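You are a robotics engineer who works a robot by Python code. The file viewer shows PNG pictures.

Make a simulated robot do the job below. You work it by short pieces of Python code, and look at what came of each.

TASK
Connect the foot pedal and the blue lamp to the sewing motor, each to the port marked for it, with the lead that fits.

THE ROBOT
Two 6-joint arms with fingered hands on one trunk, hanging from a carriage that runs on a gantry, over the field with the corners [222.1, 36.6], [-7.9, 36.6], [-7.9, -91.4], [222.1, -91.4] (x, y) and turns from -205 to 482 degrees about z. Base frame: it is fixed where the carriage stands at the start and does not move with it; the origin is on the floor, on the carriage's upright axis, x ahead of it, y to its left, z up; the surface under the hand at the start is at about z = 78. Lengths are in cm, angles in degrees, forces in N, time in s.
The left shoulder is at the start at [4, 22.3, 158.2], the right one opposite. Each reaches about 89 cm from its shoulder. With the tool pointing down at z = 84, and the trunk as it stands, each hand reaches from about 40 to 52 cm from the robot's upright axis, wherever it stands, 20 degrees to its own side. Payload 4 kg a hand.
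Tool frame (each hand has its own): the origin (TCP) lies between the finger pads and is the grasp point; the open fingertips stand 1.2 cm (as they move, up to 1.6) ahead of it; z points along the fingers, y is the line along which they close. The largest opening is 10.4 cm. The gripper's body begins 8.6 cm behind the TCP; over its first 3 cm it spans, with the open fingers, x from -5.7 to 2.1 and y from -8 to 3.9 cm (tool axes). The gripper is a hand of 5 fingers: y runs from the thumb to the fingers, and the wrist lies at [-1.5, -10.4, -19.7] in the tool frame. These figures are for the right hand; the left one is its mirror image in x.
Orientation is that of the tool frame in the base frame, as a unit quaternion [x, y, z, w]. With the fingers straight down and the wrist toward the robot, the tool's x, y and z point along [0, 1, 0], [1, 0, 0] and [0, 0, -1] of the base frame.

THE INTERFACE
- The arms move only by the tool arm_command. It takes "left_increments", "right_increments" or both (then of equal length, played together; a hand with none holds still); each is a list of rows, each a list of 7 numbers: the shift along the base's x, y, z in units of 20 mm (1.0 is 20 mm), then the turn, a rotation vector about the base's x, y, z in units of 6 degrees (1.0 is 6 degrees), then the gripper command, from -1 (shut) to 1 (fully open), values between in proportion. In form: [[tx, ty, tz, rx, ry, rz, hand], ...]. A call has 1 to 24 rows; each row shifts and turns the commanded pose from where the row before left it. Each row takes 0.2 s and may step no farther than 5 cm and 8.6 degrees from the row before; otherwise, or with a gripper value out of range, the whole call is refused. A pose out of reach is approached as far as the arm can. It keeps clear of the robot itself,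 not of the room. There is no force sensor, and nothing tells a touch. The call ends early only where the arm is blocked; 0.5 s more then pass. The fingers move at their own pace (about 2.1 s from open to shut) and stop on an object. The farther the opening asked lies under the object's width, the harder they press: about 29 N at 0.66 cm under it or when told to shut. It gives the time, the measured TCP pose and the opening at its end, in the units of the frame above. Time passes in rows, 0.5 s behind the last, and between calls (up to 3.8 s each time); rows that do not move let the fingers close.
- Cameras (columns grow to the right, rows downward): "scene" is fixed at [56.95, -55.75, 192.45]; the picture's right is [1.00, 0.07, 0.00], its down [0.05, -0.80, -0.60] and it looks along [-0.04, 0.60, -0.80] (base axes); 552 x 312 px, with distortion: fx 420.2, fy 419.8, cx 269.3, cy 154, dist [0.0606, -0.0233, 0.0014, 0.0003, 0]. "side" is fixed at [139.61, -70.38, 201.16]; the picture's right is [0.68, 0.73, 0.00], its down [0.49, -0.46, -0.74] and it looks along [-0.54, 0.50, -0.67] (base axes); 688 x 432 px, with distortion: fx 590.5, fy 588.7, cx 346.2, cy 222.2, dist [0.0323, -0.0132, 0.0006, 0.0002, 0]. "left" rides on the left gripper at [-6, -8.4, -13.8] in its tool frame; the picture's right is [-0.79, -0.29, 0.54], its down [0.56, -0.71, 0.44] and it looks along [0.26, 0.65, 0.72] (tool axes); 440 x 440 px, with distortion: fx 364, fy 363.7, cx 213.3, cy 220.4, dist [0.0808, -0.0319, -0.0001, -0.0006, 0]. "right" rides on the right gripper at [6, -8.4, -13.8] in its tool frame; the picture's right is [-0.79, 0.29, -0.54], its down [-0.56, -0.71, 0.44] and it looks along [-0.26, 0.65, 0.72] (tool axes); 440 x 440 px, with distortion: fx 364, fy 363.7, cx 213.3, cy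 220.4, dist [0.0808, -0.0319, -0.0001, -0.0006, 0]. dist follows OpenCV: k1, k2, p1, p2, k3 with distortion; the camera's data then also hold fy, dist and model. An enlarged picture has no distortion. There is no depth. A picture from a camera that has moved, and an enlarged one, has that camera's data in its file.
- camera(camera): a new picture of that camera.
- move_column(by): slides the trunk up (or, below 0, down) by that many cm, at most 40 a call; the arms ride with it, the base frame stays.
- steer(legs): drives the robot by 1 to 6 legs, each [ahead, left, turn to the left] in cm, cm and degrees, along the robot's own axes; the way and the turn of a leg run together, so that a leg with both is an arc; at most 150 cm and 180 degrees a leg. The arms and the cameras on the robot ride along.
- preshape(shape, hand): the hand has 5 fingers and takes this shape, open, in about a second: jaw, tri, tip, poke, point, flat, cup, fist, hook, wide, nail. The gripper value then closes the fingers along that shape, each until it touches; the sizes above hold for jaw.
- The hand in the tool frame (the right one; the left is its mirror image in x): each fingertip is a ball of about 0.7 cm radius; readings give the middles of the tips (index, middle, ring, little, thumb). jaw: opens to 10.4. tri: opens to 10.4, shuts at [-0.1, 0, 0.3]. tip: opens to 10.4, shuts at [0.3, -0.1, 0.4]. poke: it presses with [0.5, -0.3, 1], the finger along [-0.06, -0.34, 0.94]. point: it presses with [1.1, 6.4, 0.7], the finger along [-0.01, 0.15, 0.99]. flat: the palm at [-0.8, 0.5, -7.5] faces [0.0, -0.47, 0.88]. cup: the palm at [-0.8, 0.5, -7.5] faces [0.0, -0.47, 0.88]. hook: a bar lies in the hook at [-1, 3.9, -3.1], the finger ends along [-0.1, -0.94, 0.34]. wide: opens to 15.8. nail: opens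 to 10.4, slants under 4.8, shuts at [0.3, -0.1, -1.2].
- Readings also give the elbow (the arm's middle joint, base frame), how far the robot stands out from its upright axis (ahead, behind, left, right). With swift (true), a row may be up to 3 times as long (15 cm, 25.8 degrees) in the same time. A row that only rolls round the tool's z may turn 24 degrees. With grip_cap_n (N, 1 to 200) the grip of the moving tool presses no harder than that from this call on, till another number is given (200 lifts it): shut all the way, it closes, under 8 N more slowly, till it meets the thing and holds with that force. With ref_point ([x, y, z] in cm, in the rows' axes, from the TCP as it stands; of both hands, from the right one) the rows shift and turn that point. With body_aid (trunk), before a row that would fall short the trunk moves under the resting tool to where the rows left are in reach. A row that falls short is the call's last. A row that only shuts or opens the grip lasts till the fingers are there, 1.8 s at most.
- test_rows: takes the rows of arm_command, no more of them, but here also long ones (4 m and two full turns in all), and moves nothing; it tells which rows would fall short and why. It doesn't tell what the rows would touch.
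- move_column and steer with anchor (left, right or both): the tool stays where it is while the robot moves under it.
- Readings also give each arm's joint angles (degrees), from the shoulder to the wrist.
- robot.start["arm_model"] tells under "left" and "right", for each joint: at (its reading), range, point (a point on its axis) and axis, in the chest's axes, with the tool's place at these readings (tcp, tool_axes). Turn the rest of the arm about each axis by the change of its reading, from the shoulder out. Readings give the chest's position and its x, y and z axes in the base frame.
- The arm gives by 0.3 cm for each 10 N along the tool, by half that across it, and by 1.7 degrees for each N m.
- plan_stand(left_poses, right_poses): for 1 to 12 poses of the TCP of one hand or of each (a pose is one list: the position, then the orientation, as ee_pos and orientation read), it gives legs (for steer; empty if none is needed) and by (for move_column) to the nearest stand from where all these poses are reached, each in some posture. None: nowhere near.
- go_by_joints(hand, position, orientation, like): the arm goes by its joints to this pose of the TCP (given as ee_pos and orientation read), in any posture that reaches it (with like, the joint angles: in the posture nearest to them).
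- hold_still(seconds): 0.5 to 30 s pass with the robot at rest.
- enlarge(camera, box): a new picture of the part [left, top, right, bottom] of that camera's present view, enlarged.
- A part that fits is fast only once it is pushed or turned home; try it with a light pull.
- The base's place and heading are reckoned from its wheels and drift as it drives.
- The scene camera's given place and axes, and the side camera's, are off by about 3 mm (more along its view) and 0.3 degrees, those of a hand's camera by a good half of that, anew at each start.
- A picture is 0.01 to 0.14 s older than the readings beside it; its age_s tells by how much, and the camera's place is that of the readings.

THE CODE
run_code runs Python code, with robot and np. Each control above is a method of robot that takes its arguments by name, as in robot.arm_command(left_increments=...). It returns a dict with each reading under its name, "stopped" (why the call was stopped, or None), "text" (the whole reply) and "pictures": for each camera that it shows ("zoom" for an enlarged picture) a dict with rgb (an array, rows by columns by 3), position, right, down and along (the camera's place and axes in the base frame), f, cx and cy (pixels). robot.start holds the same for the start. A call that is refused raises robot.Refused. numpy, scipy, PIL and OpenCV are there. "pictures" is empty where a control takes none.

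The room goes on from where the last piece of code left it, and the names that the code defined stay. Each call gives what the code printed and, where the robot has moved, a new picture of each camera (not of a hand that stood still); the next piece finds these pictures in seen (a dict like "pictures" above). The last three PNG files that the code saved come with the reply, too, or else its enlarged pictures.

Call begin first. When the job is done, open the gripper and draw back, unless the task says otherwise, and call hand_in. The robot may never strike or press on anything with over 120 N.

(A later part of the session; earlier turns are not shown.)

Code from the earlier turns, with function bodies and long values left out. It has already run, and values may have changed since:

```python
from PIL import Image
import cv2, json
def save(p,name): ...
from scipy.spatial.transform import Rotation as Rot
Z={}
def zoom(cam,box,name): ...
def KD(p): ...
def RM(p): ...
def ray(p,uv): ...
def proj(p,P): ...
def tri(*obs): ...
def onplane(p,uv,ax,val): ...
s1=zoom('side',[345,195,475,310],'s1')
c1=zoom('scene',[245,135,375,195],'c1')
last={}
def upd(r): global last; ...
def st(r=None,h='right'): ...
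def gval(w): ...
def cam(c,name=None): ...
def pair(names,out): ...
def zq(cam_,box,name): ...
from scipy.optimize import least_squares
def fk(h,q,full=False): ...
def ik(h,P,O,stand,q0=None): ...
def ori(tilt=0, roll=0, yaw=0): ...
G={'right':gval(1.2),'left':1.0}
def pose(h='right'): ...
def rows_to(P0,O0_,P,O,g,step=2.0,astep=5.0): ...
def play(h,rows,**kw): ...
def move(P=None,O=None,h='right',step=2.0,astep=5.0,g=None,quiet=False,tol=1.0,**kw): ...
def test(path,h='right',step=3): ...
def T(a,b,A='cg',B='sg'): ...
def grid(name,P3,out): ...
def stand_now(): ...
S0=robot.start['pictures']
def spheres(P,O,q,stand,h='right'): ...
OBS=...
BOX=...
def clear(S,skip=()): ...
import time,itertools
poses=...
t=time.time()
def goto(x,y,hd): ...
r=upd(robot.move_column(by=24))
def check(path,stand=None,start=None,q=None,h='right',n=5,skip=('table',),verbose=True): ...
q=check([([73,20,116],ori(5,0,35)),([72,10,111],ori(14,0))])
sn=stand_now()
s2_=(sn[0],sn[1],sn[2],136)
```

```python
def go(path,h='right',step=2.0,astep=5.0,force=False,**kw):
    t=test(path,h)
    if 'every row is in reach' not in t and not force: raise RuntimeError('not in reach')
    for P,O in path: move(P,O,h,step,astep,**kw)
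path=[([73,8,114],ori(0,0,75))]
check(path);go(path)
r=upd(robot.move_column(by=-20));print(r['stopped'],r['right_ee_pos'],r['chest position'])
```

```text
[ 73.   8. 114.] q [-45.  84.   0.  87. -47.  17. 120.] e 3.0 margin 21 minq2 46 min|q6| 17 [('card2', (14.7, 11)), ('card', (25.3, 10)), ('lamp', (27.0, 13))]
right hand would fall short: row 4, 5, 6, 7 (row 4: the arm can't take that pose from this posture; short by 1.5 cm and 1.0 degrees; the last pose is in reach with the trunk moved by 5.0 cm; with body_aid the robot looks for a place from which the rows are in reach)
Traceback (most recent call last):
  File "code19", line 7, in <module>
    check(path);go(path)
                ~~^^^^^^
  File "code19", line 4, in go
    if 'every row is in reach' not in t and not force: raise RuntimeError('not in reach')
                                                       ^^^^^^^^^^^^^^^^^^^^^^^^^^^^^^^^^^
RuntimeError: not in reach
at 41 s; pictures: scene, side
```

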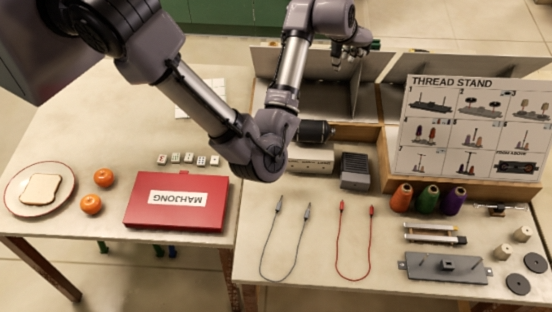

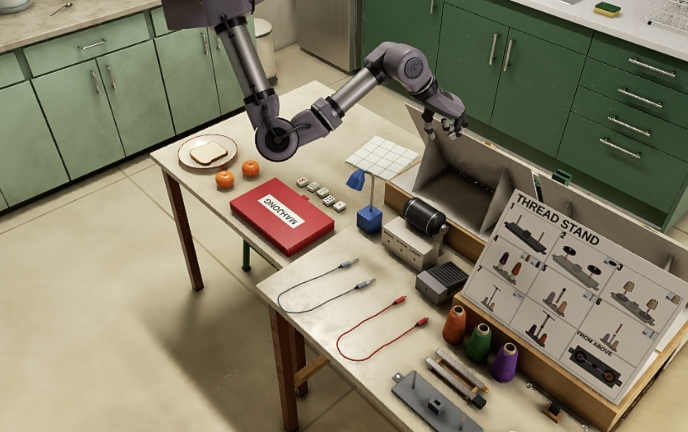

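```python
CT=np.array([6,-8.4,-13.8]);CR=np.array([[-0.79,0.29,-0.54],[-0.56,-0.71,0.44],[-0.26,0.65,0.72]]).T
p=S0['right'];Oi=Rot.from_quat(robot.start['right_orientation']).as_matrix();CR=Oi.T@RM(p);print(CR.T,Oi.T@(p['position']-robot.start['right_ee_pos']))
def vcam(P,O):
    M=O@CR;return dict(position=np.array(P)+O@CT,right=M[:,0],down=M[:,1],along=M[:,2],f=364.,fy=363.7,cx=213.3,cy=220.4,dist=S0['right']['dist'])
PORT={'PEDAL':np.array([59.18,21.7,82.8]),'SENSOR':np.array([64.12,21.7,82.75]),'LIGHT':np.array([69.04,21.7,82.7]),'lamp':np.array([48.26,21.7,82.8]),'pedal':np.array([78.65,15.87,82.75])}
def free(u): return (20<u[0]<165 and 20<u[1]<420) or (20<u[1]<115 and 20<u[0]<420) or (20<u[1]<170 and 20<u[0]<230)
sn=stand_now();s2_=(sn[0],sn[1],sn[2],136)
rng=np.random.default_rng(0);cands=[]
t=time.time()
while time.time()-t<25:
    P=np.array([rng.uniform(52,80),rng.uniform(2,18),rng.uniform(84,94)]);a=(rng.uniform(0,45),rng.uniform(-40,25),rng.uniform(0,90));O=ori(*a)
    c=vcam(P,O);vis=[]
    for n,X in PORT.items():
        d=X-c['position']
        if d@c['along']>5 and free(proj(c,X)) and d[1]/np.linalg.norm(d)>0.35 and np.linalg.norm(d)<30: vis.append(n)
    if len(vis)<2: continue
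    q,e,m=ik('right',P,O,s2_,[-15,30,0,100,0,-60,70])
    if e>0.01 or m<10 or q[1]<0 or q[1]>60 or q[5]>-22: continue
    cl=clear(spheres(P,O,q,s2_))
    if min(v[0] for v in cl.values())<3: continue
    cands.append((P,a,vis,q,c['position']))
print(len(cands))
for c in sorted(cands,key=lambda c:-len(c[2]))[:40]: print(np.round(c[0]),np.round(c[1]),c[2],np.round(c[3]),np.round(c[4]))
```

```text
[[-0.79  0.29 -0.54]
 [-0.56 -0.71  0.44]
 [-0.26  0.65  0.72]] [  6.06  -8.36 -14.03]
133
[55. 13. 89.] [ 37. -28.  16.] ['PEDAL', 'SENSOR', 'LIGHT', 'lamp'] [-44.  48.   0. 126.  28. -42.  96.] [ 55.   9. 106.]
[58. 10. 87.] [ 40. -36.  58.] ['PEDAL', 'SENSOR', 'LIGHT', 'lamp'] [-24.  57.   0. 105.  84. -62.  29.] [ 63.   9. 103.]
[68.  7. 85.] [ 42. -27.  72.] ['PEDAL', 'SENSOR', 'LIGHT', 'pedal'] [ -7.  54.   0.  76.  94. -76.  -8.] [ 72.   4. 102.]
[55. 12. 88.] [ 40. -33.   2.] ['PEDAL', 'SENSOR', 'LIGHT', 'lamp'] [-44.  40.   0. 125.  20. -43. 110.] [ 56.   8. 104.]
[59.  8. 88.] [ 32. -30.  86.] ['PEDAL', 'SENSOR', 'LIGHT', 'lamp'] [-15.  53.   0. 104.  78. -80.   0.] [ 62.   8. 105.]
[52.  8. 85.] [ 29. -22.  63.] ['PEDAL', 'SENSOR', 'lamp'] [-39.  53.   0. 119.  60. -47.  28.] [ 53.   5. 102.]
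[65. 11. 87.] [ 21. -37.  73.] ['PEDAL', 'SENSOR', 'LIGHT'] [ -1.  43.   0.  94.  59. -92.   5.] [ 65.  13. 104.]
[54. 11. 84.] [ 33. -16.  24.] ['PEDAL', 'SENSOR', 'LIGHT'] [-42.  34.   0. 119.  19. -39.  73.] [ 52.   8. 101.]
[60.  9. 87.] [  8. -27.  34.] ['PEDAL', 'SENSOR', 'LIGHT'] [-26.  48.   0. 119.  38. -73.  54.] [ 58.  12. 104.]
[64. 10. 87.] [ 42. -27.  70.] ['PEDAL', 'SENSOR', 'LIGHT'] [-12.  55.   0.  89.  93. -69.   3.] [ 68.   7. 103.]
[65.  8. 86.] [ 13. -31.  54.] ['PEDAL', 'SENSOR', 'LIGHT'] [-20.  53.   0. 107.  57. -70.  27.] [ 63.  10. 103.]
[60.  8. 84.] [12. -2. 47.] ['PEDAL', 'SENSOR', 'LIGHT'] [-46.  45.   0. 116.  11. -31.  55.] [52.  4. 99.]
[53. 10. 88.] [ 35. -27.  12.] ['PEDAL', 'SENSOR', 'lamp'] [-50.  44.   0. 128.  17. -42. 102.] [ 52.   7. 105.]
[56.  7. 91.] [ 27. -39.  87.] ['PEDAL', 'SENSOR', 'lamp'] [-16.  53.   0. 116.  71. -91.  12.] [ 57.  10. 108.]
[60. 12. 85.] [ 17. -29.  46.] ['PEDAL', 'SENSOR', 'LIGHT'] [-20.  44.   0. 111.  48. -71.  39.] [ 59.  13. 102.]
[62.  7. 84.] [  9. -22.  46.] ['PEDAL', 'SENSOR', 'LIGHT'] [-32.  51.   0. 114.  40. -58.  41.] [ 58.   8. 101.]
[55. 13. 87.] [ 36. -37.  25.] ['PEDAL', 'SENSOR', 'lamp'] [-35.  51.   0. 119.  53. -49.  76.] [ 58.  11. 104.]
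[63. 15. 84.] [ 44. -20.  21.] ['PEDAL', 'SENSOR', 'LIGHT'] [-31.  42.   0. 107.  41. -30.  72.] [ 61.   9. 100.]
[62. 12. 85.] [ 26. -32.  44.] ['PEDAL', 'SENSOR', 'LIGHT'] [-19.  49.   0. 104.  62. -64.  38.] [ 63.  12. 102.]
[65.  6. 86.] [ 42. -35.  66.] ['PEDAL', 'SENSOR', 'LIGHT'] [-14.  56.   0.  86.  93. -72.   8.] [ 70.   6. 102.]
[70.  6. 87.] [ 33. -39.  50.] ['SENSOR', 'LIGHT', 'pedal'] [-11.  58.   0.  82.  87. -72.  18.] [ 74.   6. 104.]
[64. 16. 86.] [ 39. -37.  14.] ['PEDAL', 'SENSOR', 'LIGHT'] [-26.  50.   0. 107.  57. -46.  79.] [ 66.  12. 103.]
[63. 11. 85.] [ 27. -37.  70.] ['PEDAL', 'SENSOR', 'LIGHT'] [ -5.  43.   0.  93.  64. -87.   9.] [ 65.  13. 102.]
[54.  8. 85.] [ 29. -19.  76.] ['PEDAL', 'SENSOR', 'lamp'] [-34.  55.   0. 117.  70. -52.  11.] [ 54.   5. 102.]
[65. 15. 86.] [ 35. -29.   1.] ['PEDAL', 'SENSOR', 'LIGHT'] [-29.  45.   0. 110.  32. -46.  98.] [ 65.  12. 103.]
[63.  7. 88.] [  2. -23.  66.] ['PEDAL', 'SENSOR', 'LIGHT'] [-30.  56.   0. 118.  44. -65.  22.] [ 57.   7. 104.]
[60. 11. 87.] [ 23. -35.  24.] ['PEDAL', 'SENSOR', 'LIGHT'] [-29.  55.   0. 115.  55. -60.  69.] [ 62.  12. 104.]
[55. 10. 86.] [ 13. -17.  34.] ['PEDAL', 'SENSOR', 'LIGHT'] [-36.  36.   0. 125.  20. -62.  56.] [ 51.  10. 102.]
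[70. 11. 89.] [ 20. -19.  76.] ['PEDAL', 'SENSOR', 'LIGHT'] [ -9.  58.   0.  94.  78. -68.  -7.] [ 69.   8. 106.]
[63.  9. 85.] [  7. -21.  69.] ['PEDAL', 'SENSOR', 'LIGHT'] [-25.  50.   0. 112.  48. -64.  13.] [ 58.   8. 102.]
[59.  9. 87.] [ 22. -16.  30.] ['PEDAL', 'SENSOR', 'LIGHT'] [-48.  57.   0. 121.  21. -38.  83.] [ 55.   7. 104.]
[70.  9. 92.] [ 14. -29.  76.] ['PEDAL', 'SENSOR', 'LIGHT'] [ -8.  57.   0. 101.  68. -80.   2.] [ 67.  10. 109.]
[69. 13. 89.] [  6. -21.  67.] ['PEDAL', 'SENSOR', 'LIGHT'] [-10.  48.   0. 105.  50. -75.   9.] [ 63.  12. 105.]
[57. 10. 86.] [ 31. -29.  51.] ['PEDAL', 'SENSOR', 'LIGHT'] [-30.  54.   0. 113.  66. -53.  38.] [ 59.   9. 103.]
[67. 13. 88.] [ 43. -36.   4.] ['PEDAL', 'SENSOR', 'LIGHT'] [-37.  59.   0. 108.  50. -28. 101.] [ 69.   8. 104.]
[60.  9. 84.] [ 6.  4. 58.] ['PEDAL', 'SENSOR'] [-44.  43.   0. 115.  11. -28.  39.] [52.  3. 98.]
[57.  8. 85.] [ 33. -34.  36.] ['PEDAL', 'SENSOR'] [-39.  58.   0. 114.  63. -43.  57.] [ 60.   7. 102.]
[62. 10. 86.] [ 16. -26.  25.] ['SENSOR', 'LIGHT'] [-32.  54.   0. 116.  41. -58.  68.] [ 61.  11. 103.]
[68. 15. 87.] [11.  7. 43.] ['SENSOR', 'LIGHT'] [-30.  43.   0. 109.  12. -34.  52.] [ 58.  10. 101.]
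[57. 15. 87.] [25.  2. 18.] ['PEDAL', 'LIGHT'] [-36.  19.   0. 119. -11. -42.  75.] [ 49.  11. 101.]
at 41 s; pictures: none, as the robot has not moved
```

```python
path=[([70,11,109],ori(20,-19,76))]
check(path);go(path)
r=upd(robot.move_column(by=-20));print(r['stopped'],r['right_ee_pos'],r['chest position'])
VIEWS=[]
def zat(c,p,X,name=None,half=37):
    u=proj(p,X);W,H=p['rgb'].shape[1],p['rgb'].shape[0]
    hw=half*W/H;l=int(np.clip(u[0]-hw,0,W-2*hw));t=int(np.clip(u[1]-half,0,H-2*half))
    z=robot.enlarge(camera=c,box=[l,t,int(l+2*hw),int(t+2*half)])['pictures']['zoom']
    if name:Z[name]=z
    return z
def montage(ims,out,cols=4,size=None):
    ims=[np.asarray(i['rgb'] if isinstance(i,dict) else i).astype(np.uint8) for i in ims]
    if size: ims=[cv2.resize(i,(size,int(size*i.shape[0]/i.shape[1])),interpolation=cv2.INTER_AREA) for i in ims]
    w=max(i.shape[1] for i in ims);h=max(i.shape[0] for i in ims);cols=min(cols,len(ims));rows=(len(ims)+cols-1)//cols
    M=np.zeros((rows*h,cols*w,3),np.uint8)
    for k,i in enumerate(ims): M[k//cols*h:k//cols*h+i.shape[0],k%cols*w:k%cols*w+i.shape[1]]=i
    Image.fromarray(M).save(out+'.png')
def view(targets):
    global last
    r=upd(robot.hold_still(seconds=0.5))
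    p=cam('right');v=dict(pic=p,pose=pose(),z={})
    for n,X in targets.items():
        d=X-p['position']
        if d@p['along']>5:
            u=proj(p,X)
            if 10<u[0]<430 and 10<u[1]<430 and (free(u) or u[0]<185 or u[1]<200) and (d[1]/np.linalg.norm(d)>0.25 or n not in PORT): v['z'][n]=zat('right',p,X)
    VIEWS.append(v);print(len(VIEWS)-1,list(v['z']));return v
v=view(PORT);montage(list(v['z'].values()),'v')
```

```text
[ 70.  11. 109.] q [-10.  58.   0.  95.  78. -67.  -6.] e 0.0 margin 28 minq2 43 min|q6| 64 [('card2', (12.8, 11)), ('card', (19.1, 11)), ('motor', (20.5, 9))]
every row is in reach
right at [ 69.87  11.02 108.82] err [-0.13  0.02 -0.18] ang [-0.05  0.15 -0.04] w 3.19 q [-10.  58.   0.  95.  78. -67.  -6.]
None [69.98, 10.91, 89.08] [10.01, 1.8, 136.14]
0 ['PEDAL', 'SENSOR', 'LIGHT']
at 47 s; pictures: scene, right, left, side, v.png
```

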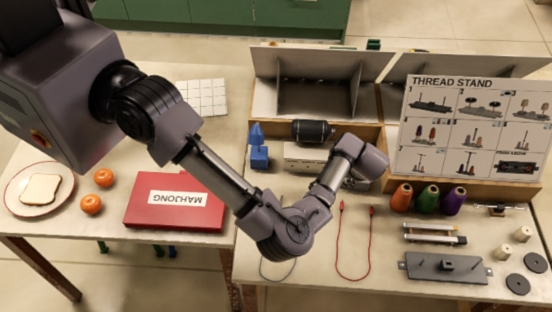

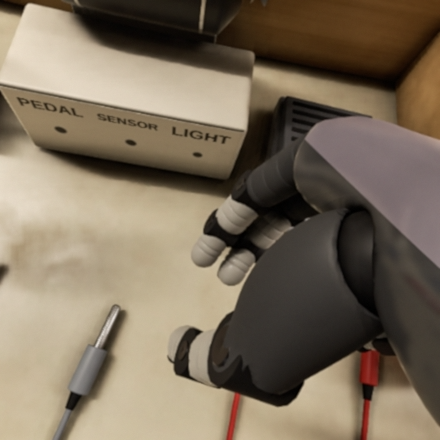

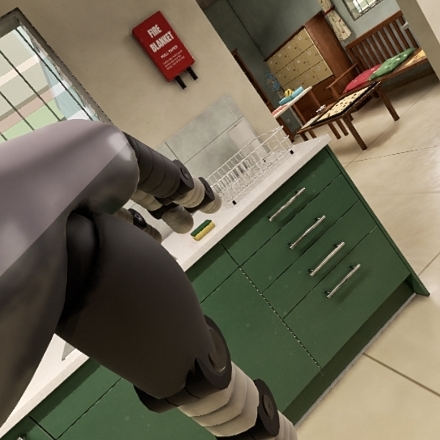

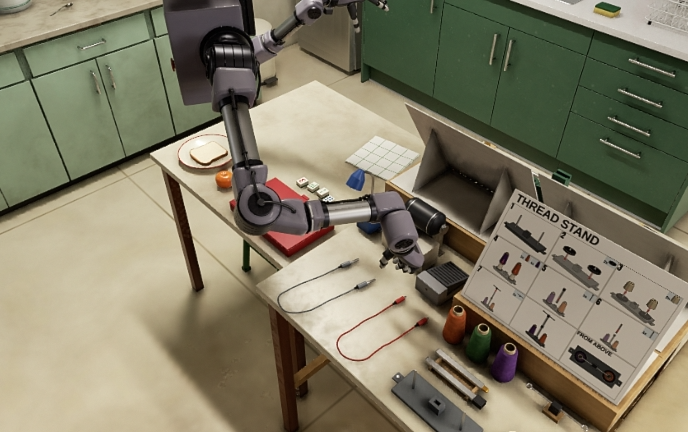

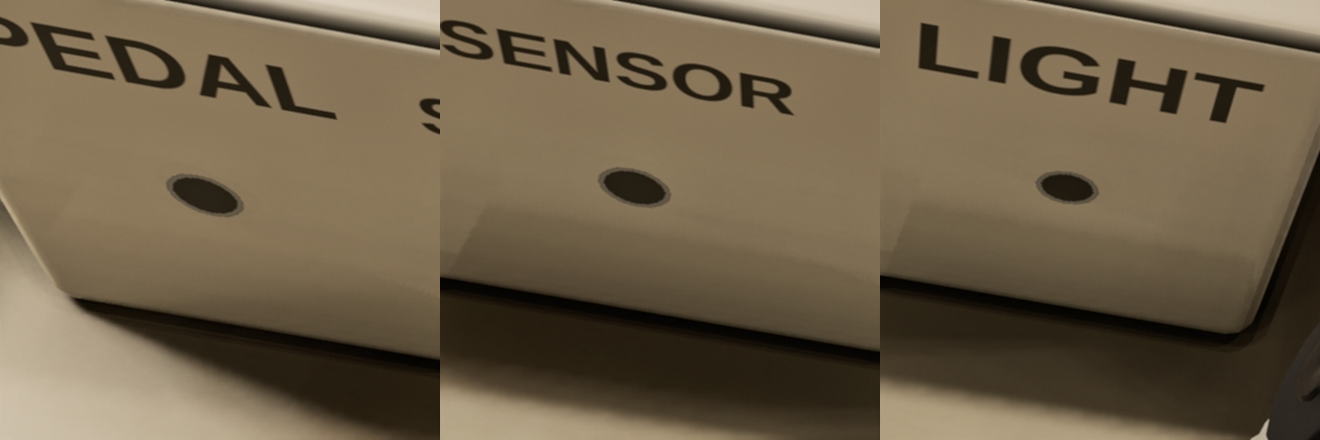

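```python
PLUG={'g1':np.array([55.88,9.68,79.95]),'g2':np.array([64.55,7.68,79.9]),'r1':np.array([74.85,10.3,79.8]),'r2':np.array([83.7,9.2,79.8])}
TG={**PORT,**PLUG}
paths=[[([71,6,87],ori(42,-27,72))],[([78,7,87],ori(25,-20,60))],[([68,14,87],ori(11,7,43))],[([63,14,86],ori(44,-20,21))],[([60,9,86],ori(12,-2,47))],[([53,9,86],ori(29,-22,63))],[([54,10,87],ori(37,-30,10))]]
check([p[0] for p in paths])
```

```text
[71.  6. 87.] q [ -1.  55.   0.  68.  94. -81. -13.] e 0.0 margin 34 minq2 55 min|q6| 69 [('pedal', (4.7, 10)), ('mbox', (8.3, 8)), ('cone', (9.8, 7))]
[78.  7. 87.] q [ -2.  57.   0.  71.  85. -66. -10.] e 0.0 margin 37 minq2 55 min|q6| 66 [('cone', (6.0, 11)), ('pedal', (6.3, 8)), ('shelf', (7.3, 9))]
[68. 14. 87.] q [-31.  43.   0. 109.  11. -33.  52.] e 0.0 margin 35 minq2 43 min|q6| 31 [('pedal', (5.0, 9)), ('mbox', (6.6, 8)), ('cone', (7.4, 11))]
[63. 14. 86.] q [-36.  48.   0. 109.  41. -26.  78.] e 0.0 margin 30 minq2 45 min|q6| 26 [('pedal', (5.2, 10)), ('mbox', (6.6, 8)), ('motor', (9.0, 8))]
[60.  9. 86.] q [-44.  47.   0. 119.  13. -35.  55.] e 0.0 margin 22 minq2 47 min|q6| 27 [('pedal', (7.6, 9)), ('mbox', (7.9, 8)), ('lamp', (9.6, 0))]
[53.  9. 86.] q [-37.  54.   0. 120.  61. -49.  29.] e 0.0 margin 22 minq2 50 min|q6| 36 [('mbox', (8.7, 8)), ('lamp', (9.5, 5)), ('lbase', (9.9, 8))]
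[54. 10. 87.] q [-48.  45.   0. 124.  22. -38. 103.] e 0.0 margin 18 minq2 45 min|q6| 35 [('mbox', (9.1, 8)), ('lamp', (9.7, 0)), ('lbase', (10.7, 8))]
at 47 s; pictures: none, as the robot has not moved
```

```python
for p in paths:
    go(p);view(TG)
montage([v['pic'] for v in VIEWS],'v',4,330)
montage([v['z'][n] for v in VIEWS for n in v['z'] if n in PORT],'v2',6,220)
print([(i,n) for i,v in enumerate(VIEWS) for n in v['z'] if n in PORT])
```

```text
every row is in reach
right at [71.06  6.06 86.94] err [ 0.06  0.06 -0.06] ang [-0.06  0.24  0.07] w 3.19 q [ -0.  55.   0.  68.  94. -81. -13.]
1 ['PEDAL', 'SENSOR', 'LIGHT', 'pedal', 'g1', 'g2']
every row is in reach
right at [77.89  7.03 87.  ] err [-0.11  0.03  0.  ] ang [ 0.28 -0.06 -0.06] w 3.19 q [ -3.  58.   0.  72.  86. -66. -10.]
2 ['LIGHT', 'pedal', 'r1']
every row is in reach
right at [68.15 13.98 87.08] err [ 0.15 -0.02  0.08] ang [ 0.07 -0.46 -0.09] w 3.19 q [-31.  44.   0. 109.  11. -33.  53.]
3 ['SENSOR', 'LIGHT']
every row is in reach
right at [62.87 13.92 85.92] err [-0.13 -0.08 -0.08] ang [-0.11  0.38 -0.09] w 3.19 q [-36.  48.   0. 109.  42. -26.  78.]
4 ['PEDAL', 'SENSOR', 'LIGHT', 'pedal', 'r1']
every row is in reach
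right at [60.03  8.93 86.05] err [ 0.03 -0.07  0.05] ang [ 0.02 -0.07 -0.48] w 3.19 q [-45.  47.   0. 119.  12. -35.  57.]
5 ['PEDAL', 'SENSOR', 'LIGHT', 'pedal', 'g1']
every row is in reach
right at [52.91  8.92 86.11] err [-0.09 -0.08  0.11] ang [0.38 0.04 0.29] w 3.19 q [-38.  55.   0. 120.  61. -48.  29.]
6 ['PEDAL', 'SENSOR', 'LIGHT', 'lamp']
every row is in reach
right at [54.05 10.   86.79] err [ 0.05  0.   -0.21] ang [-0.13  0.03  0.03] w 3.19 q [-48.  45.   0. 124.  22. -39. 102.]
7 ['PEDAL', 'SENSOR', 'LIGHT', 'g2', 'r1']
[(0, 'PEDAL'), (0, 'SENSOR'), (0, 'LIGHT'), (1, 'PEDAL'), (1, 'SENSOR'), (1, 'LIGHT'), (1, 'pedal'), (2, 'LIGHT'), (2, 'pedal'), (3, 'SENSOR'), (3, 'LIGHT'), (4, 'PEDAL'), (4, 'SENSOR'), (4, 'LIGHT'), (4, 'pedal'), (5, 'PEDAL'), (5, 'SENSOR'), (5, 'LIGHT'), (5, 'pedal'), (6, 'PEDAL'), (6, 'SENSOR'), (6, 'LIGHT'), (6, 'lamp'), (7, 'PEDAL'), (7, 'SENSOR'), (7, 'LIGHT')]
at 64 s; pictures: scene, right, side, v.png, v2.png
```

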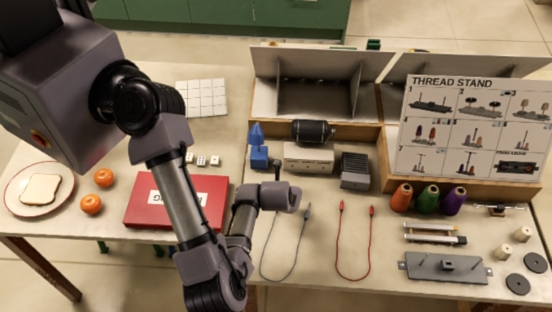

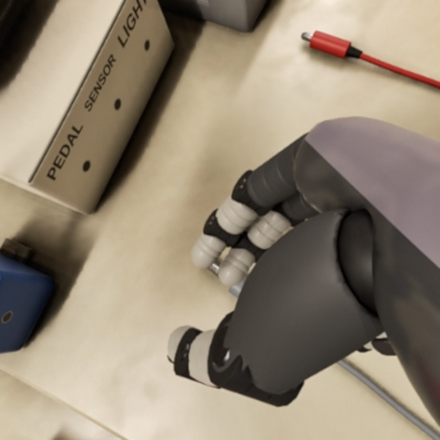

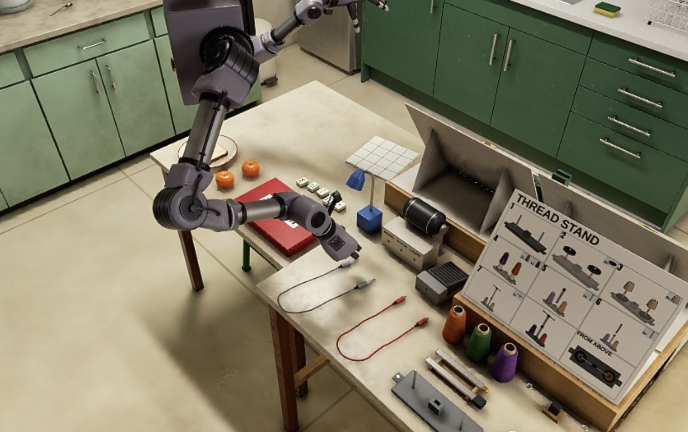

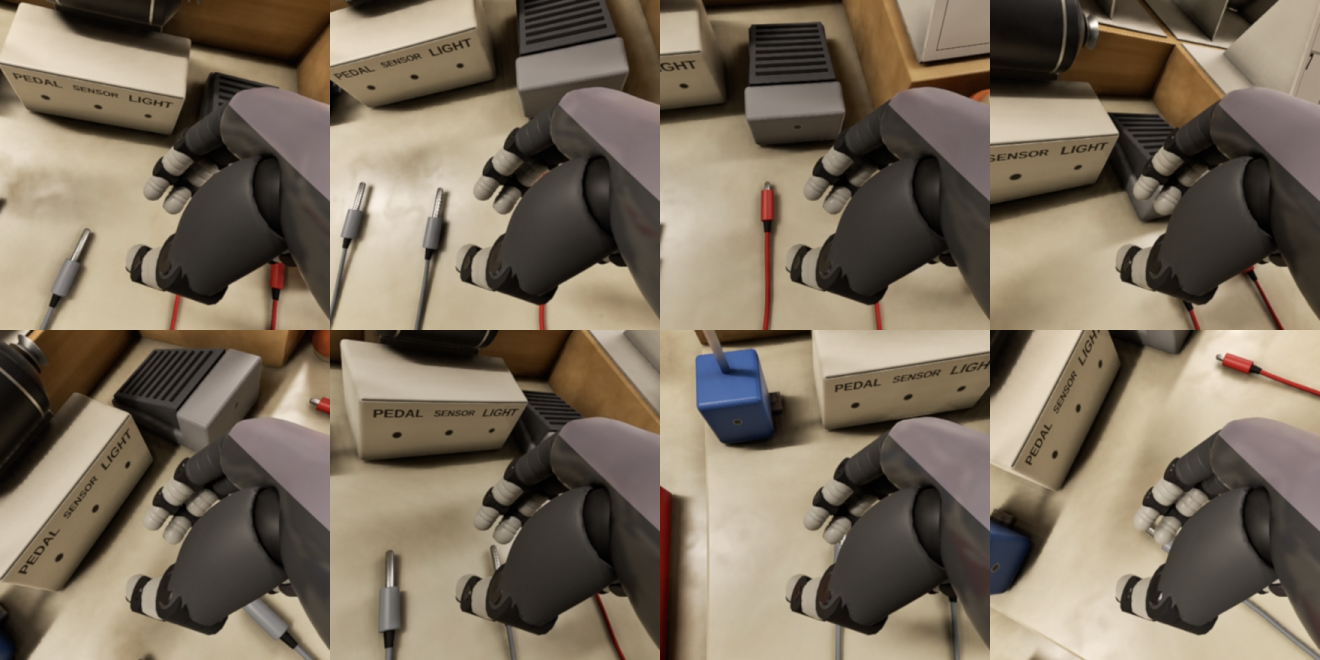

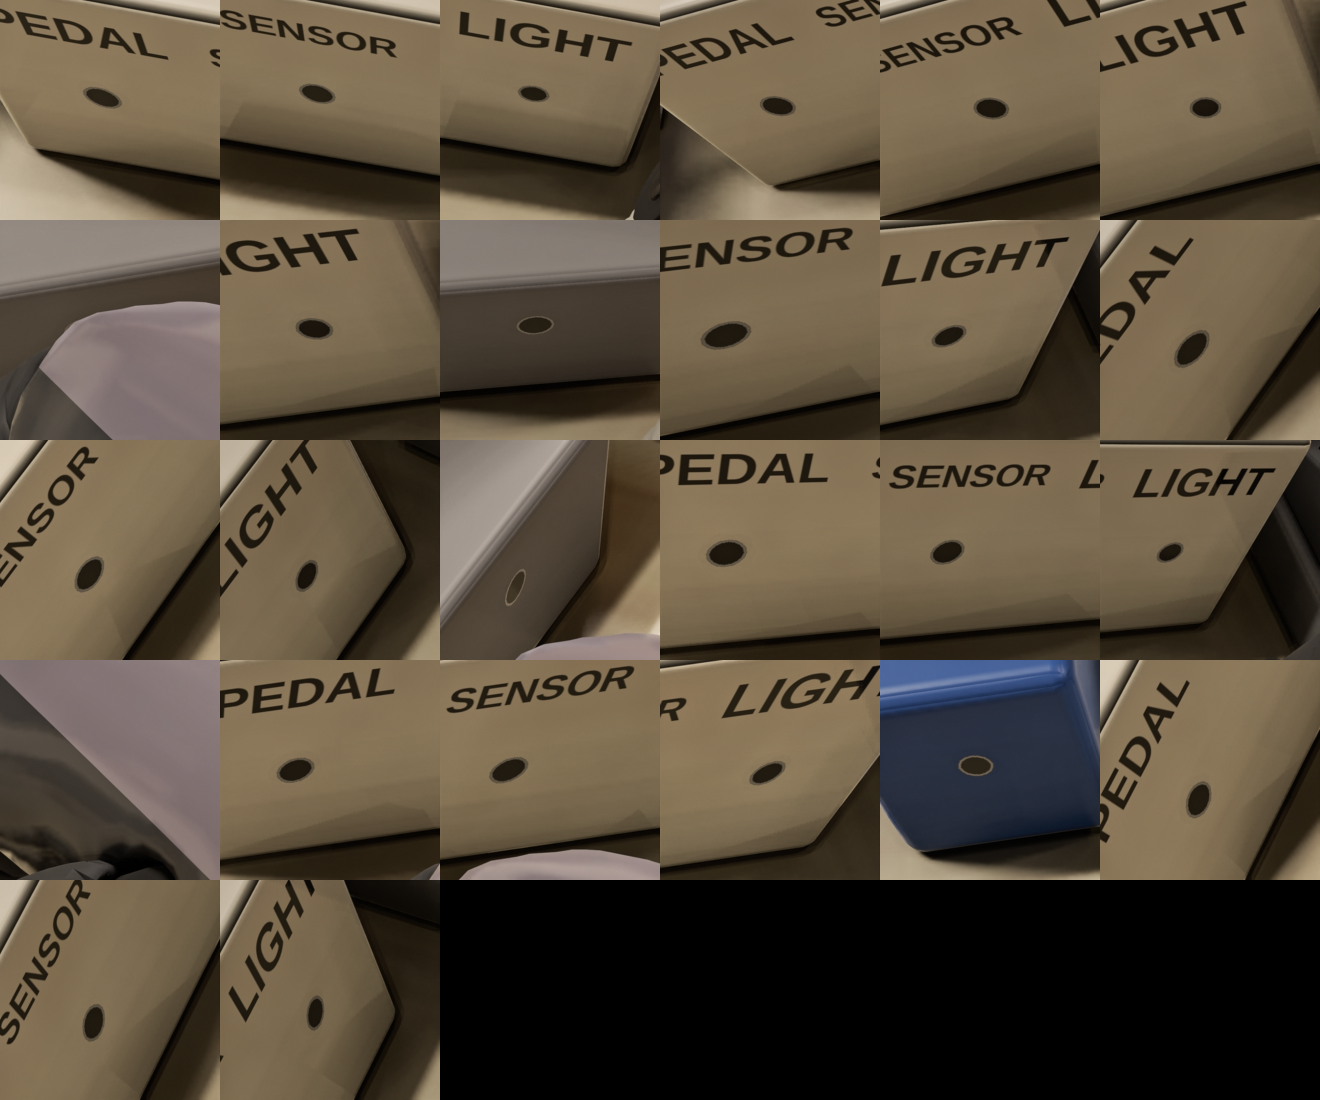

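```python
from scipy.ndimage import map_coordinates,gaussian_filter
def hole(p,seed,rmax=55,thr=None):
    g=gaussian_filter(np.asarray(p['rgb'],float)[...,:2].mean(2),1.0);c=np.array(seed,float)
    for it in range(3):
        base=map_coordinates(g,[[c[1]],[c[0]]],order=1)[0];pts=[]
        for a in np.linspace(0,2*np.pi,72,endpoint=False):
            r=np.arange(1,rmax,0.25);v=map_coordinates(g,[c[1]+r*np.sin(a),c[0]+r*np.cos(a)],order=1,mode='nearest')
            k=np.argmax(v>base+(thr or 16))
            if k>0: pts.append(c+r[k]*np.array([np.cos(a),np.sin(a)]))
        pts=np.array(pts,np.float32);e=cv2.fitEllipse(pts);c=np.array(e[0])
    return c,e,pts
seeds={(0,'PEDAL'):(103,97),(0,'SENSOR'):(97,94),(0,'LIGHT'):(94,94),(1,'PEDAL'):(118,106),(1,'SENSOR'):(111,108),(1,'LIGHT'):(105,107),(2,'LIGHT'):(94,109),(2,'pedal'):(95,105),(3,'SENSOR'):(66,115),(3,'LIGHT'):(69,116),(4,'PEDAL'):(92,128),(4,'SENSOR'):(89,134),(4,'LIGHT'):(87,135),(4,'pedal'):(75,147),(5,'PEDAL'):(66,112),(5,'SENSOR'):(67,112),(5,'LIGHT'):(70,112),(6,'PEDAL'):(75,110),(6,'SENSOR'):(69,110),(6,'LIGHT'):(107,113),(6,'lamp'):(95,105),(7,'PEDAL'):(98,140),(7,'SENSOR'):(93,142),(7,'LIGHT'):(95,133)}
OB=[];EL={}
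for (i,n),s in seeds.items():
    c,e,pts=hole(VIEWS[i]['z'][n],np.array(s)*2);OB.append((i,n,VIEWS[i]['z'][n],c));EL[i,n]=pts
for n in PORT:
    o=[(p,c) for i,m,p,c in OB if m==n]
    if len(o)>1: print(n,*tri(*o))
for v in VIEWS:
    P,O=v['pose'];p=v['pic'];print(O.T@(p['position']-P),np.degrees(Rot.from_matrix(O.T@RM(p)@CR.T).as_rotvec()),[np.abs(z['position']-p['position']).max() for z in v['z'].values()][:2])
for (i,n),pts in EL.items():
    p=VIEWS[i]['z'][n];X=np.array([onplane(p,u,1,PORT[n][1]) for u in pts]);print(i,n,np.ptp(X[:,0]).round(3),np.ptp(X[:,2]).round(3),end=' | ')
```

```text
PEDAL [58.59 22.53 81.85] [0.1  0.07 0.06 0.07 0.06 0.15]
SENSOR [63.59 22.51 81.82] [0.1  0.08 0.1  0.04 0.07 0.05 0.13]
LIGHT [68.62 22.53 81.75] [0.09 0.07 0.05 0.11 0.04 0.06 0.05 0.14]
pedal [78.35 16.64 81.65] [0.02 0.02]
[  6.13  -8.36 -13.97] [-0.15 -0.    0.17] [np.float64(0.0), np.float64(0.0)]
[  6.18  -8.5  -13.87] [-0.17  0.12  0.15] [np.float64(0.0), np.float64(0.0)]
[  5.94  -8.36 -13.93] [-0.08  0.06 -0.  ] [np.float64(0.0), np.float64(0.0)]
[  5.94  -8.35 -13.87] [-0.09  0.07  0.07] [np.float64(0.0), np.float64(0.0)]
[  6.08  -8.49 -13.93] [-0.09  0.06  0.05] [np.float64(0.0), np.float64(0.0)]
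[  6.17  -8.47 -13.92] [-0.11  0.1  -0.06] [np.float64(0.0), np.float64(0.0)]
[  5.96  -8.23 -13.82] [-0.15  0.16 -0.17] [np.float64(0.0), np.float64(0.0)]
[  6.06  -8.44 -13.82] [-0.18  0.01 -0.07] [np.float64(0.0), np.float64(0.0)]
0 PEDAL 0.7 0.674 | 0 SENSOR 0.702 0.676 | 0 LIGHT 0.612 0.584 | 1 PEDAL 0.703 0.686 | 1 SENSOR 0.71 0.685 | 1 LIGHT 0.617 0.603 | 2 LIGHT 0.625 0.601 | 2 pedal 0.706 0.677 | 3 SENSOR 0.715 0.689 | 3 LIGHT 0.615 0.593 | 4 PEDAL 0.711 0.689 | 4 SENSOR 0.709 0.679 | 4 LIGHT 0.618 0.599 | 4 pedal 0.756 0.633 | 5 PEDAL 0.711 0.693 | 5 SENSOR 0.712 0.692 | 5 LIGHT 0.613 0.603 | 6 PEDAL 0.703 0.677 | 6 SENSOR 0.704 0.681 | 6 LIGHT 0.609 0.593 | 6 lamp 0.611 0.59 | 7 PEDAL 0.708 0.687 | 7 SENSOR 0.713 0.692 | 7 LIGHT 0.622 0.606 |
at 64 s; pictures: none, as the robot has not moved
```

```python
def adj(p,d):
    M=RM(p);M2=M@Rot.from_rotvec(np.radians(d[3:])).as_matrix()
    return dict(p,position=np.array(p['position'])+M@d[:3],right=M2[:,0],down=M2[:,1],along=M2[:,2])
FIX=[('side','PEDAL',s1,(263,173)),('side','SENSOR',s1,(311.5,207.5)),('side','LIGHT',s1,(360,242)),('side','lamp',s1,(164,103)),('side','pedal',s1,(405.5,354.5)),
     ('scene','PEDAL',c1,(201,161.5)),('scene','SENSOR',c1,(267,165)),('scene','LIGHT',c1,(333,169)),('scene','lamp',c1,(55.5,154)),('scene','pedal',c1,(467,242.5))]
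FIX2=[]
for c,n,p,s in FIX:
    try:
        cc,e,_=hole(p,s,10,8);print(c,n,cc-np.array(s),np.round(e[1],1));FIX2.append((c,n,p,cc if np.linalg.norm(cc-s)<1.5 else np.array(s,float)))
    except Exception as ex: print(c,n,ex);FIX2.append((c,n,p,np.array(s,float)))
l=[(i,n) for i,v in enumerate(VIEWS) for n in v['z'] if n in PLUG];print(l)
montage([VIEWS[i]['z'][n] for i,n in l if (i,n)!=(7,'g2')],'v',3)
```

```text
side PEDAL [0.3  0.32] [2.9 6.5]
side SENSOR [-0.67 -0.37] [3.  6.9]
side LIGHT [-0.38 -0.06] [2.6 5.9]
side lamp [ 0.05 -0.22] [3.4 5.8]
side pedal [-0.46  0.02] [3.4 7.5]
scene PEDAL [-0.52 -0.11] [2.7 5.7]
scene SENSOR [-0.15 -0.04] [2.7 6.2]
scene LIGHT [ 0.25 -0.26] [2.4 5. ]
scene lamp [-0.18 -0.6 ] [3.9 5.8]
scene pedal [-0.36 -0.39] [2.9 6.4]
[(1, 'g1'), (1, 'g2'), (2, 'r1'), (4, 'r1'), (5, 'g1'), (7, 'g2'), (7, 'r1')]
at 64 s; pictures: v.png
```

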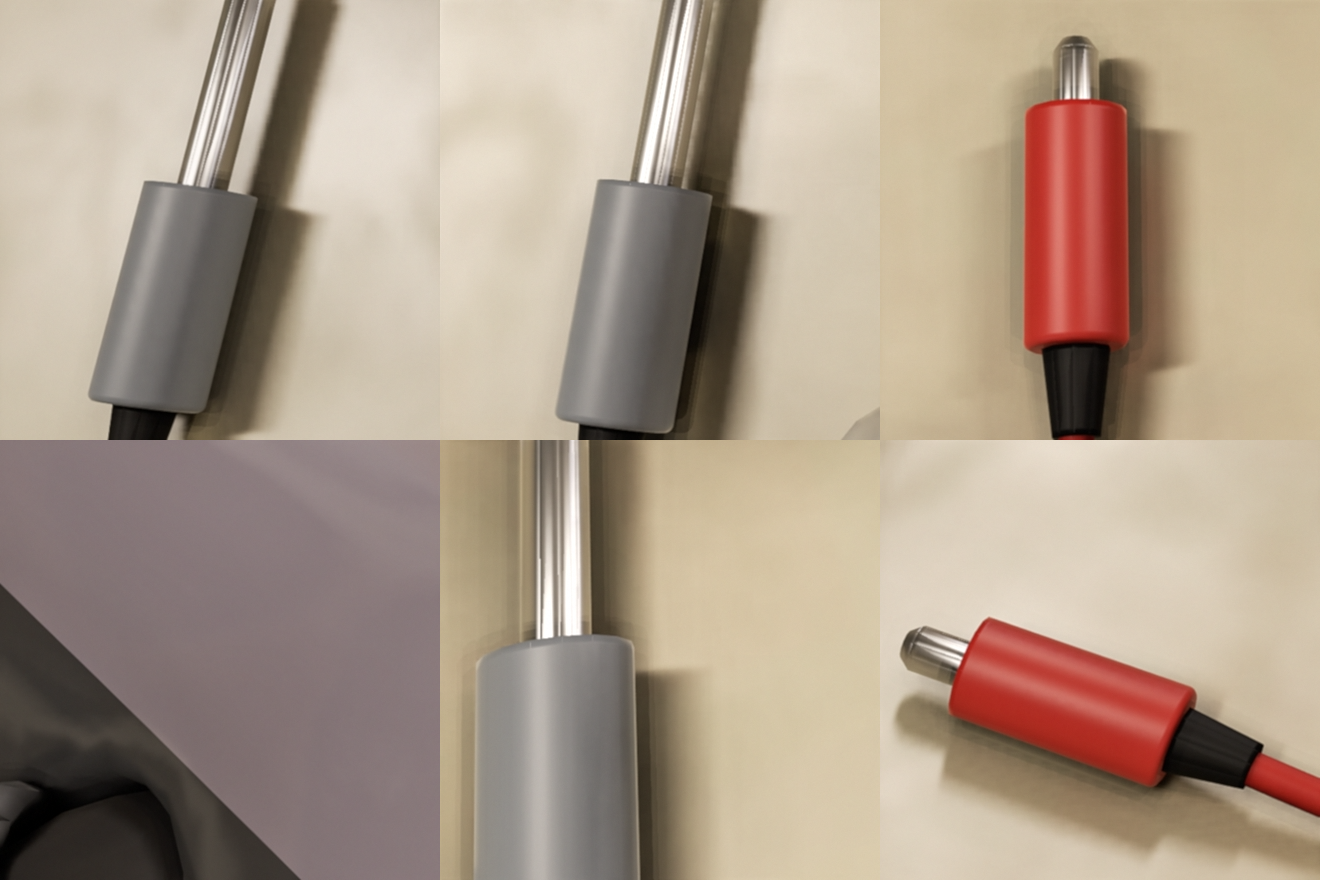

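```python
OB+= [(2,'r1tip',VIEWS[2]['z']['r1'],np.array([195,39.])),(7,'r1tip',VIEWS[7]['z']['r1'],np.array([26,206.])),(2,'r1cone',VIEWS[2]['z']['r1'],np.array([196,436.])),(7,'r1cone',VIEWS[7]['z']['r1'],np.array([373,325.])),
 (1,'g1front',VIEWS[1]['z']['g1'],np.array([201,188.])),(5,'g1front',VIEWS[5]['z']['g1'],np.array([116,214.])),(1,'g1rear',VIEWS[1]['z']['g1'],np.array([146,405.])),(1,'g2front',VIEWS[1]['z']['g2'],np.array([215,187.])),(1,'g2rear',VIEWS[1]['z']['g2'],np.array([174,423.]))]
for n,a,b,A,B in [('r1tip',(164,61),(859,63),'cr','sr'),('r1cone',(153,165),(729,138),'cr','sr'),('r2tip',(392,98),(1073,267),'cr','sr'),('r2cone',(386,201),(942,349),'cr','sr'),
   ('g1front',(141,102),(845,121),'cg','sg'),('g1rear',(120,160),(767,155),'cg','sg'),('g2front',(363,160),(1003,320),'cg','sg'),('g2rear',(344,220),(922,355),'cg','sg'),('g1tip',(160,41),(933,86),'cg','sg'),('g2tip',(380,98),(1092,283),'cg','sg')]:
    FIX2+=[('scene',n,Z[A],np.array(a,float)),('side',n,Z[B],np.array([b[0]-552,b[1]],float))]
def vbase(v,p):
    # average of camera data and TCP reading
    P,O=v['pose'];M=RM(p);M1=O@CRm
    M2=Rot.from_rotvec(0.5*Rot.from_matrix(M1@M.T).as_rotvec()).as_matrix()@M
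    return dict(p,position=0.5*(np.array(p['position'])+P+O@CTm),right=M2[:,0],down=M2[:,1],along=M2[:,2])
CTm=np.mean([v['pose'][1].T@(v['pic']['position']-v['pose'][0]) for v in VIEWS],0)
CRm=Rot.from_matrix([v['pose'][1].T@RM(v['pic']) for v in VIEWS]).mean().as_matrix();print(CTm)
def BA():
    global PT,DH,DF,DV
    names=sorted({o[1] for o in OB}|{o[1] for o in FIX2});vs=sorted({o[0] for o in OB})
    X0=[]
    for n in names:
        o=[(p,c) for i,m,p,c in OB+FIX2 if m==n];X0.append(tri(*o)[0])
    N=len(names)*3;base=[vbase(VIEWS[i],p) for i,n,p,c in OB]
    def f(x):
        pts=dict(zip(names,x[:N].reshape(-1,3)));dh=x[N:N+6];df={'side':x[N+6:N+12],'scene':x[N+12:N+18]};dv=dict(zip(vs,x[N+18:].reshape(-1,6)))
        r=[dh/[.15,.15,.2,.17,.17,.17]]+[df[k]/[.5,.5,.6,.35,.35,.35] for k in df]+[dv[k]/[.06,.06,.06,.12,.12,.12] for k in vs]
        for (i,n,p,c),b in zip(OB,base): r.append((proj(adj(b,dh+dv[i]),pts[n])-c)/(1.0 if n in PORT else 3.0))
        for k,n,p,c in FIX2: r.append((proj(adj(p,df[k]),pts[n])-c)/(0.5 if n in PORT else 2.0))
        return np.concatenate(r)
    s=least_squares(f,np.r_[np.ravel(X0),np.zeros(18+6*len(vs))]);x=s.x
    PT=dict(zip(names,x[:N].reshape(-1,3)));DH=x[N:N+6];DF={'side':x[N+6:N+12],'scene':x[N+12:N+18]};DV=dict(zip(vs,x[N+18:].reshape(-1,6)))
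    sd=np.sqrt(np.diag(np.linalg.inv(s.jac.T@s.jac)))
    print('rms',np.sqrt(np.mean(s.fun**2)),'DH',DH,sd[N:N+6],DF)
    for k,n in enumerate(names): print(n,PT[n],sd[3*k:3*k+3])
    print(DV)
BA()
```

```text
[  6.06  -8.4  -13.89]
rms 0.2638941268127318 DH [-0.04  0.05  0.11 -0.03 -0.01 -0.05] [0.07 0.07 0.1  0.12 0.12 0.12] {'side': array([ 0.09, -0.11, -0.09, -0.03,  0.02, -0.01]), 'scene': array([-0.18,  0.13,  0.1 ,  0.  , -0.18,  0.09])}
LIGHT [68.56 22.47 81.7 ] [0.06 0.07 0.1 ]
PEDAL [58.57 22.49 81.74] [0.06 0.08 0.1 ]
SENSOR [63.57 22.49 81.72] [0.06 0.07 0.1 ]
g1front [55.21 10.26 78.88] [0.07 0.08 0.12]
g1rear [54.63  7.55 78.93] [0.1  0.09 0.14]
g1tip [55.89 13.19 78.8 ] [0.11 0.14 0.2 ]
g2front [64.    8.19 78.87] [0.09 0.09 0.15]
g2rear [63.37  5.51 78.88] [0.08 0.08 0.15]
g2tip [64.67 11.13 78.73] [0.1  0.13 0.19]
lamp [47.57 22.52 81.75] [0.08 0.12 0.16]
pedal [78.21 16.57 81.68] [0.07 0.08 0.11]
r1cone [74.06  8.16 78.67] [0.07 0.08 0.12]
r1tip [74.63 12.83 78.62] [0.07 0.08 0.12]
r2cone [82.98  7.08 78.66] [0.1  0.13 0.19]
r2tip [83.58 11.71 78.69] [0.1  0.13 0.19]
{0: array([ 0.02,  0.01,  0.05, -0.03,  0.07, -0.04]), 1: array([-0.  ,  0.03,  0.  , -0.05, -0.04,  0.01]), 2: array([-0.01,  0.01, -0.01, -0.01, -0.03, -0.02]), 3: array([ 0.  , -0.03, -0.01,  0.06,  0.  ,  0.02]), 4: array([ 0.03, -0.  , -0.  , -0.01,  0.06,  0.07]), 5: array([-0.  , -0.01,  0.  ,  0.02, -0.01, -0.01]), 6: array([-0.01,  0.01, -0.01, -0.02, -0.01,  0.01]), 7: array([-0.04, -0.  , -0.01,  0.03, -0.07, -0.06])}
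at 64 s; pictures: none, as the robot has not moved
```

```python
off=np.array([-0.55,0.75,-1.0])
OBS=[(n,np.array(x)+off,r) for n,x,r in OBS];BOX=[(n,np.array(a)+off,np.array(b)+off) for n,a,b in BOX]
for n in PORT: PORT[n]=PT[n].copy()
def fix(p,k):
    return adj(p,DF[k] if k in DF else DH)
def grasp_pose(tip,back,s,z,tilt=12,roll=4):
    d=np.array(tip)-np.array(back);yaw=-np.degrees(np.arctan2(d[0],d[1]));d[2]=0;d/=np.linalg.norm(d)
    P=np.array(tip)-d*s;P[2]=z;return P,ori(tilt,roll,yaw),yaw
Pg,Og,yw=grasp_pose(PT['r1tip'],PT['r1cone'],2.46,79.32);print(Pg,yw)
path=[([64,10,88],ori(20,-15,5)),(Pg+[0,0,6],Og),(Pg+[0,0,2],Og)]
check(path);G['right']=gval(2.6);go(path)
def look(extra=None):
    upd(robot.hold_still(seconds=0.5));P,O=pose()
    a=zq('right',[110,195,270,355],'h');p=cam('side');b=zat('side',fix(p,'side'),P+np.array([0,1.5,0.5]),'s',36)
    pair(['h','s'],'look');st()
look()
```

```text
[74.33 10.39 79.32] -7.0227461283720185
[64. 10. 88.] q [-38.  49.   0. 120.  14. -55.  99.] e 0.0 margin 19 minq2 47 min|q6| 41 [('pedal', (10.3, 8)), ('lamp', (11.0, 13)), ('mbox', (12.5, 8))]
[74.33 10.39 85.32] q [-19.  32.   0. 100. -11. -63.  92.] e 0.0 margin 27 minq2 32 min|q6| 59 [('pedal', (7.2, 8)), ('lamp', (9.3, 14)), ('shelf', (10.9, 8))]
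[74.33 10.39 81.32] q [-17.  28.   0.  92. -15. -56.  92.] e 0.0 margin 45 minq2 28 min|q6| 56 [('pedal', (5.3, 8)), ('lamp', (9.2, 14)), ('motor', (10.3, 0))]
every row is in reach
right at [63.87 10.02 87.96] err [-0.13  0.02 -0.04] ang [ 0.27 -0.06  0.27] w 2.51 q [-39.  50.   0. 120.  14. -55. 100.]
right at [74.58 10.4  85.36] err [0.25 0.01 0.04] ang [-0.1  -0.02 -0.5 ] w 2.52 q [-19.  32.   0. 100. -11. -63.  92.]
right at [74.14 10.44 81.33] err [-0.19  0.05  0.01] ang [ 0.04 -0.08 -0.01] w 2.52 q [-17.  27.   0.  92. -15. -56.  92.]
right pos [74.15, 10.44, 81.33] q [0.742, 0.661, 0.102, -0.043] w 2.52 stopped None t 68.8
   joints [-17.0, 27.5, 0.0, 92.5, -15.2, -56.4, 92.0] tips [[0.64, 2.01, 0.35], [-1.02, 1.97, 0.39], [-2.56, -0.66, -5.51], [-4.23, -1.0, -6.3], [0.03, -2.18, 0.26]]
at 69 s; pictures: scene, right, side, look.png
```

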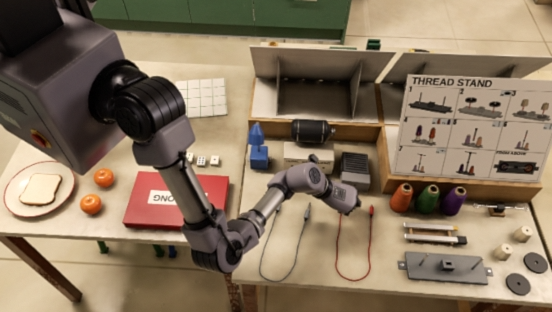

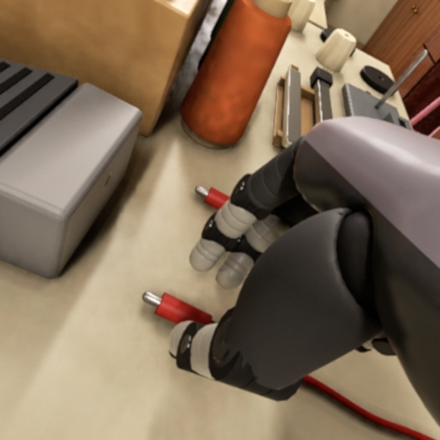

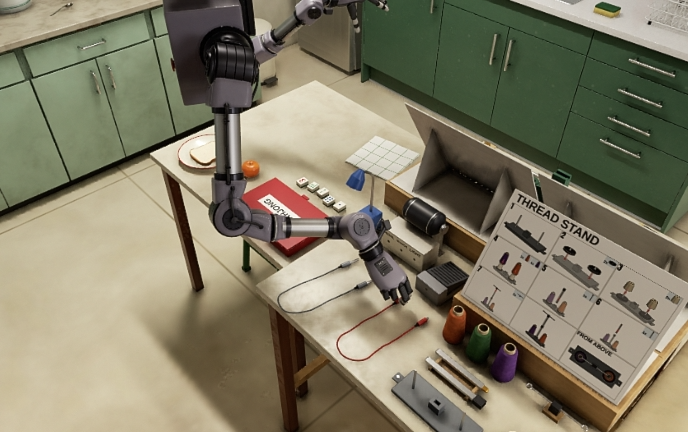

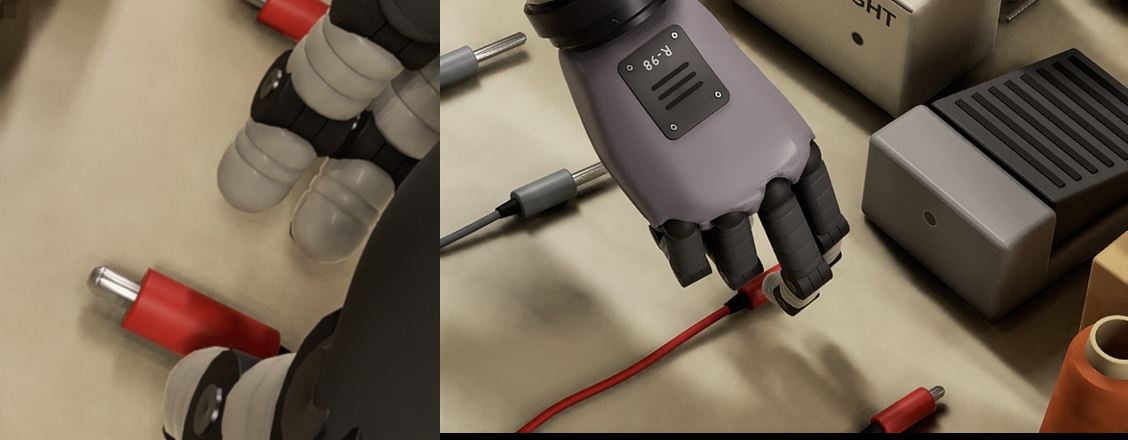

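```python
class E: pass
E.P,E.O=pose();E.vp=0.08**2;E.va=0.15**2
def est_update(d,a,upd_=True):
    Pm,Om=pose();E.vp+=(0.008*d+0.003*a)**2+0.012**2;E.va+=(0.01*d+0.01*a)**2+0.02**2
    res=Pm-E.P;ra=Rot.from_matrix(Om@E.O.T).as_rotvec()
    if upd_:
        k=E.vp/(E.vp+0.08**2);E.P=E.P+k*res;E.vp*=1-k
        k=E.va/(E.va+0.15**2);E.O=Rot.from_rotvec(k*ra).as_matrix()@E.O;E.va*=1-k
    return res,np.degrees(ra)
def mv(P=None,O=None,d=None,step=2.0,astep=5.0,free=True,g=None,quiet=False,**kw):
    if d is not None:P=E.P+np.array(d,float)
    P=E.P.copy() if P is None else np.array(P,float);O=E.O.copy() if O is None else O
    if g is not None:G['right']=g
    dist=np.linalg.norm(P-E.P);ang=np.degrees(np.linalg.norm(Rot.from_matrix(O@E.O.T).as_rotvec()))
    r=play('right',rows_to(E.P,E.O,P,O,G['right'],step,astep),**kw)
    E.P,E.O=P,O;res,ra=est_update(dist,ang,free)
    if not quiet: print('est',E.P,'res',res,'ang',ra,'w',r['right_gripper_width'])
    if r['stopped'] or np.linalg.norm(res)>0.9 or np.linalg.norm(ra)>4:
        print(r['text']);raise RuntimeError('short')
    return r
def gos(path,**kw):
    t=test(path)
    if 'every row is in reach' not in t: raise RuntimeError('not in reach')
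    for P,O in path: mv(P,O,**kw)
def hcam(p,P=None,O=None):
    # hand picture with the pose given (default: filtered), hand-eye corrected
    P=E.P if P is None else P;O=E.O if O is None else O;M=O@CRm
    return adj(dict(p,position=P+O@CTm,right=M[:,0],down=M[:,1],along=M[:,2]),DH)
print(onplane(hcam(Z['h']),(92,276),2,78.65),onplane(fix(Z['h'],'right'),(92,276),2,78.65),PT['r1tip'])
mv(Pg+[0,0,1.2],Og);mv(Pg+[0,0,0.7],Og);mv(Pg+[0,0,0.35],Og)
look()
```

```text
[74.62 12.95 78.65] [74.65 12.87 78.65] [74.63 12.83 78.62]
est [74.35 10.42 80.5 ] res [ 0.03  0.06 -0.04] ang [ 0.04 -0.08 -0.01] w 2.52
est [74.3  10.4  80.04] res [-0.1   0.02  0.06] ang [ 0.04 -0.08 -0.01] w 2.52
est [74.3  10.36 79.67] res [-0.1  -0.13 -0.01] ang [ 0.13 -0.   -0.  ] w 2.52
right pos [74.25, 10.22, 79.69] q [0.742, 0.661, 0.102, -0.043] w 2.52 stopped None t 70.9
   joints [-15.8, 26.2, 0.0, 88.5, -16.7, -53.4, 92.3] tips [[0.64, 2.01, 0.35], [-1.02, 1.97, 0.39], [-2.56, -0.66, -5.51], [-4.23, -1.0, -6.3], [0.03, -2.18, 0.26]]
at 71 s; pictures: scene, right, side, look.png
```

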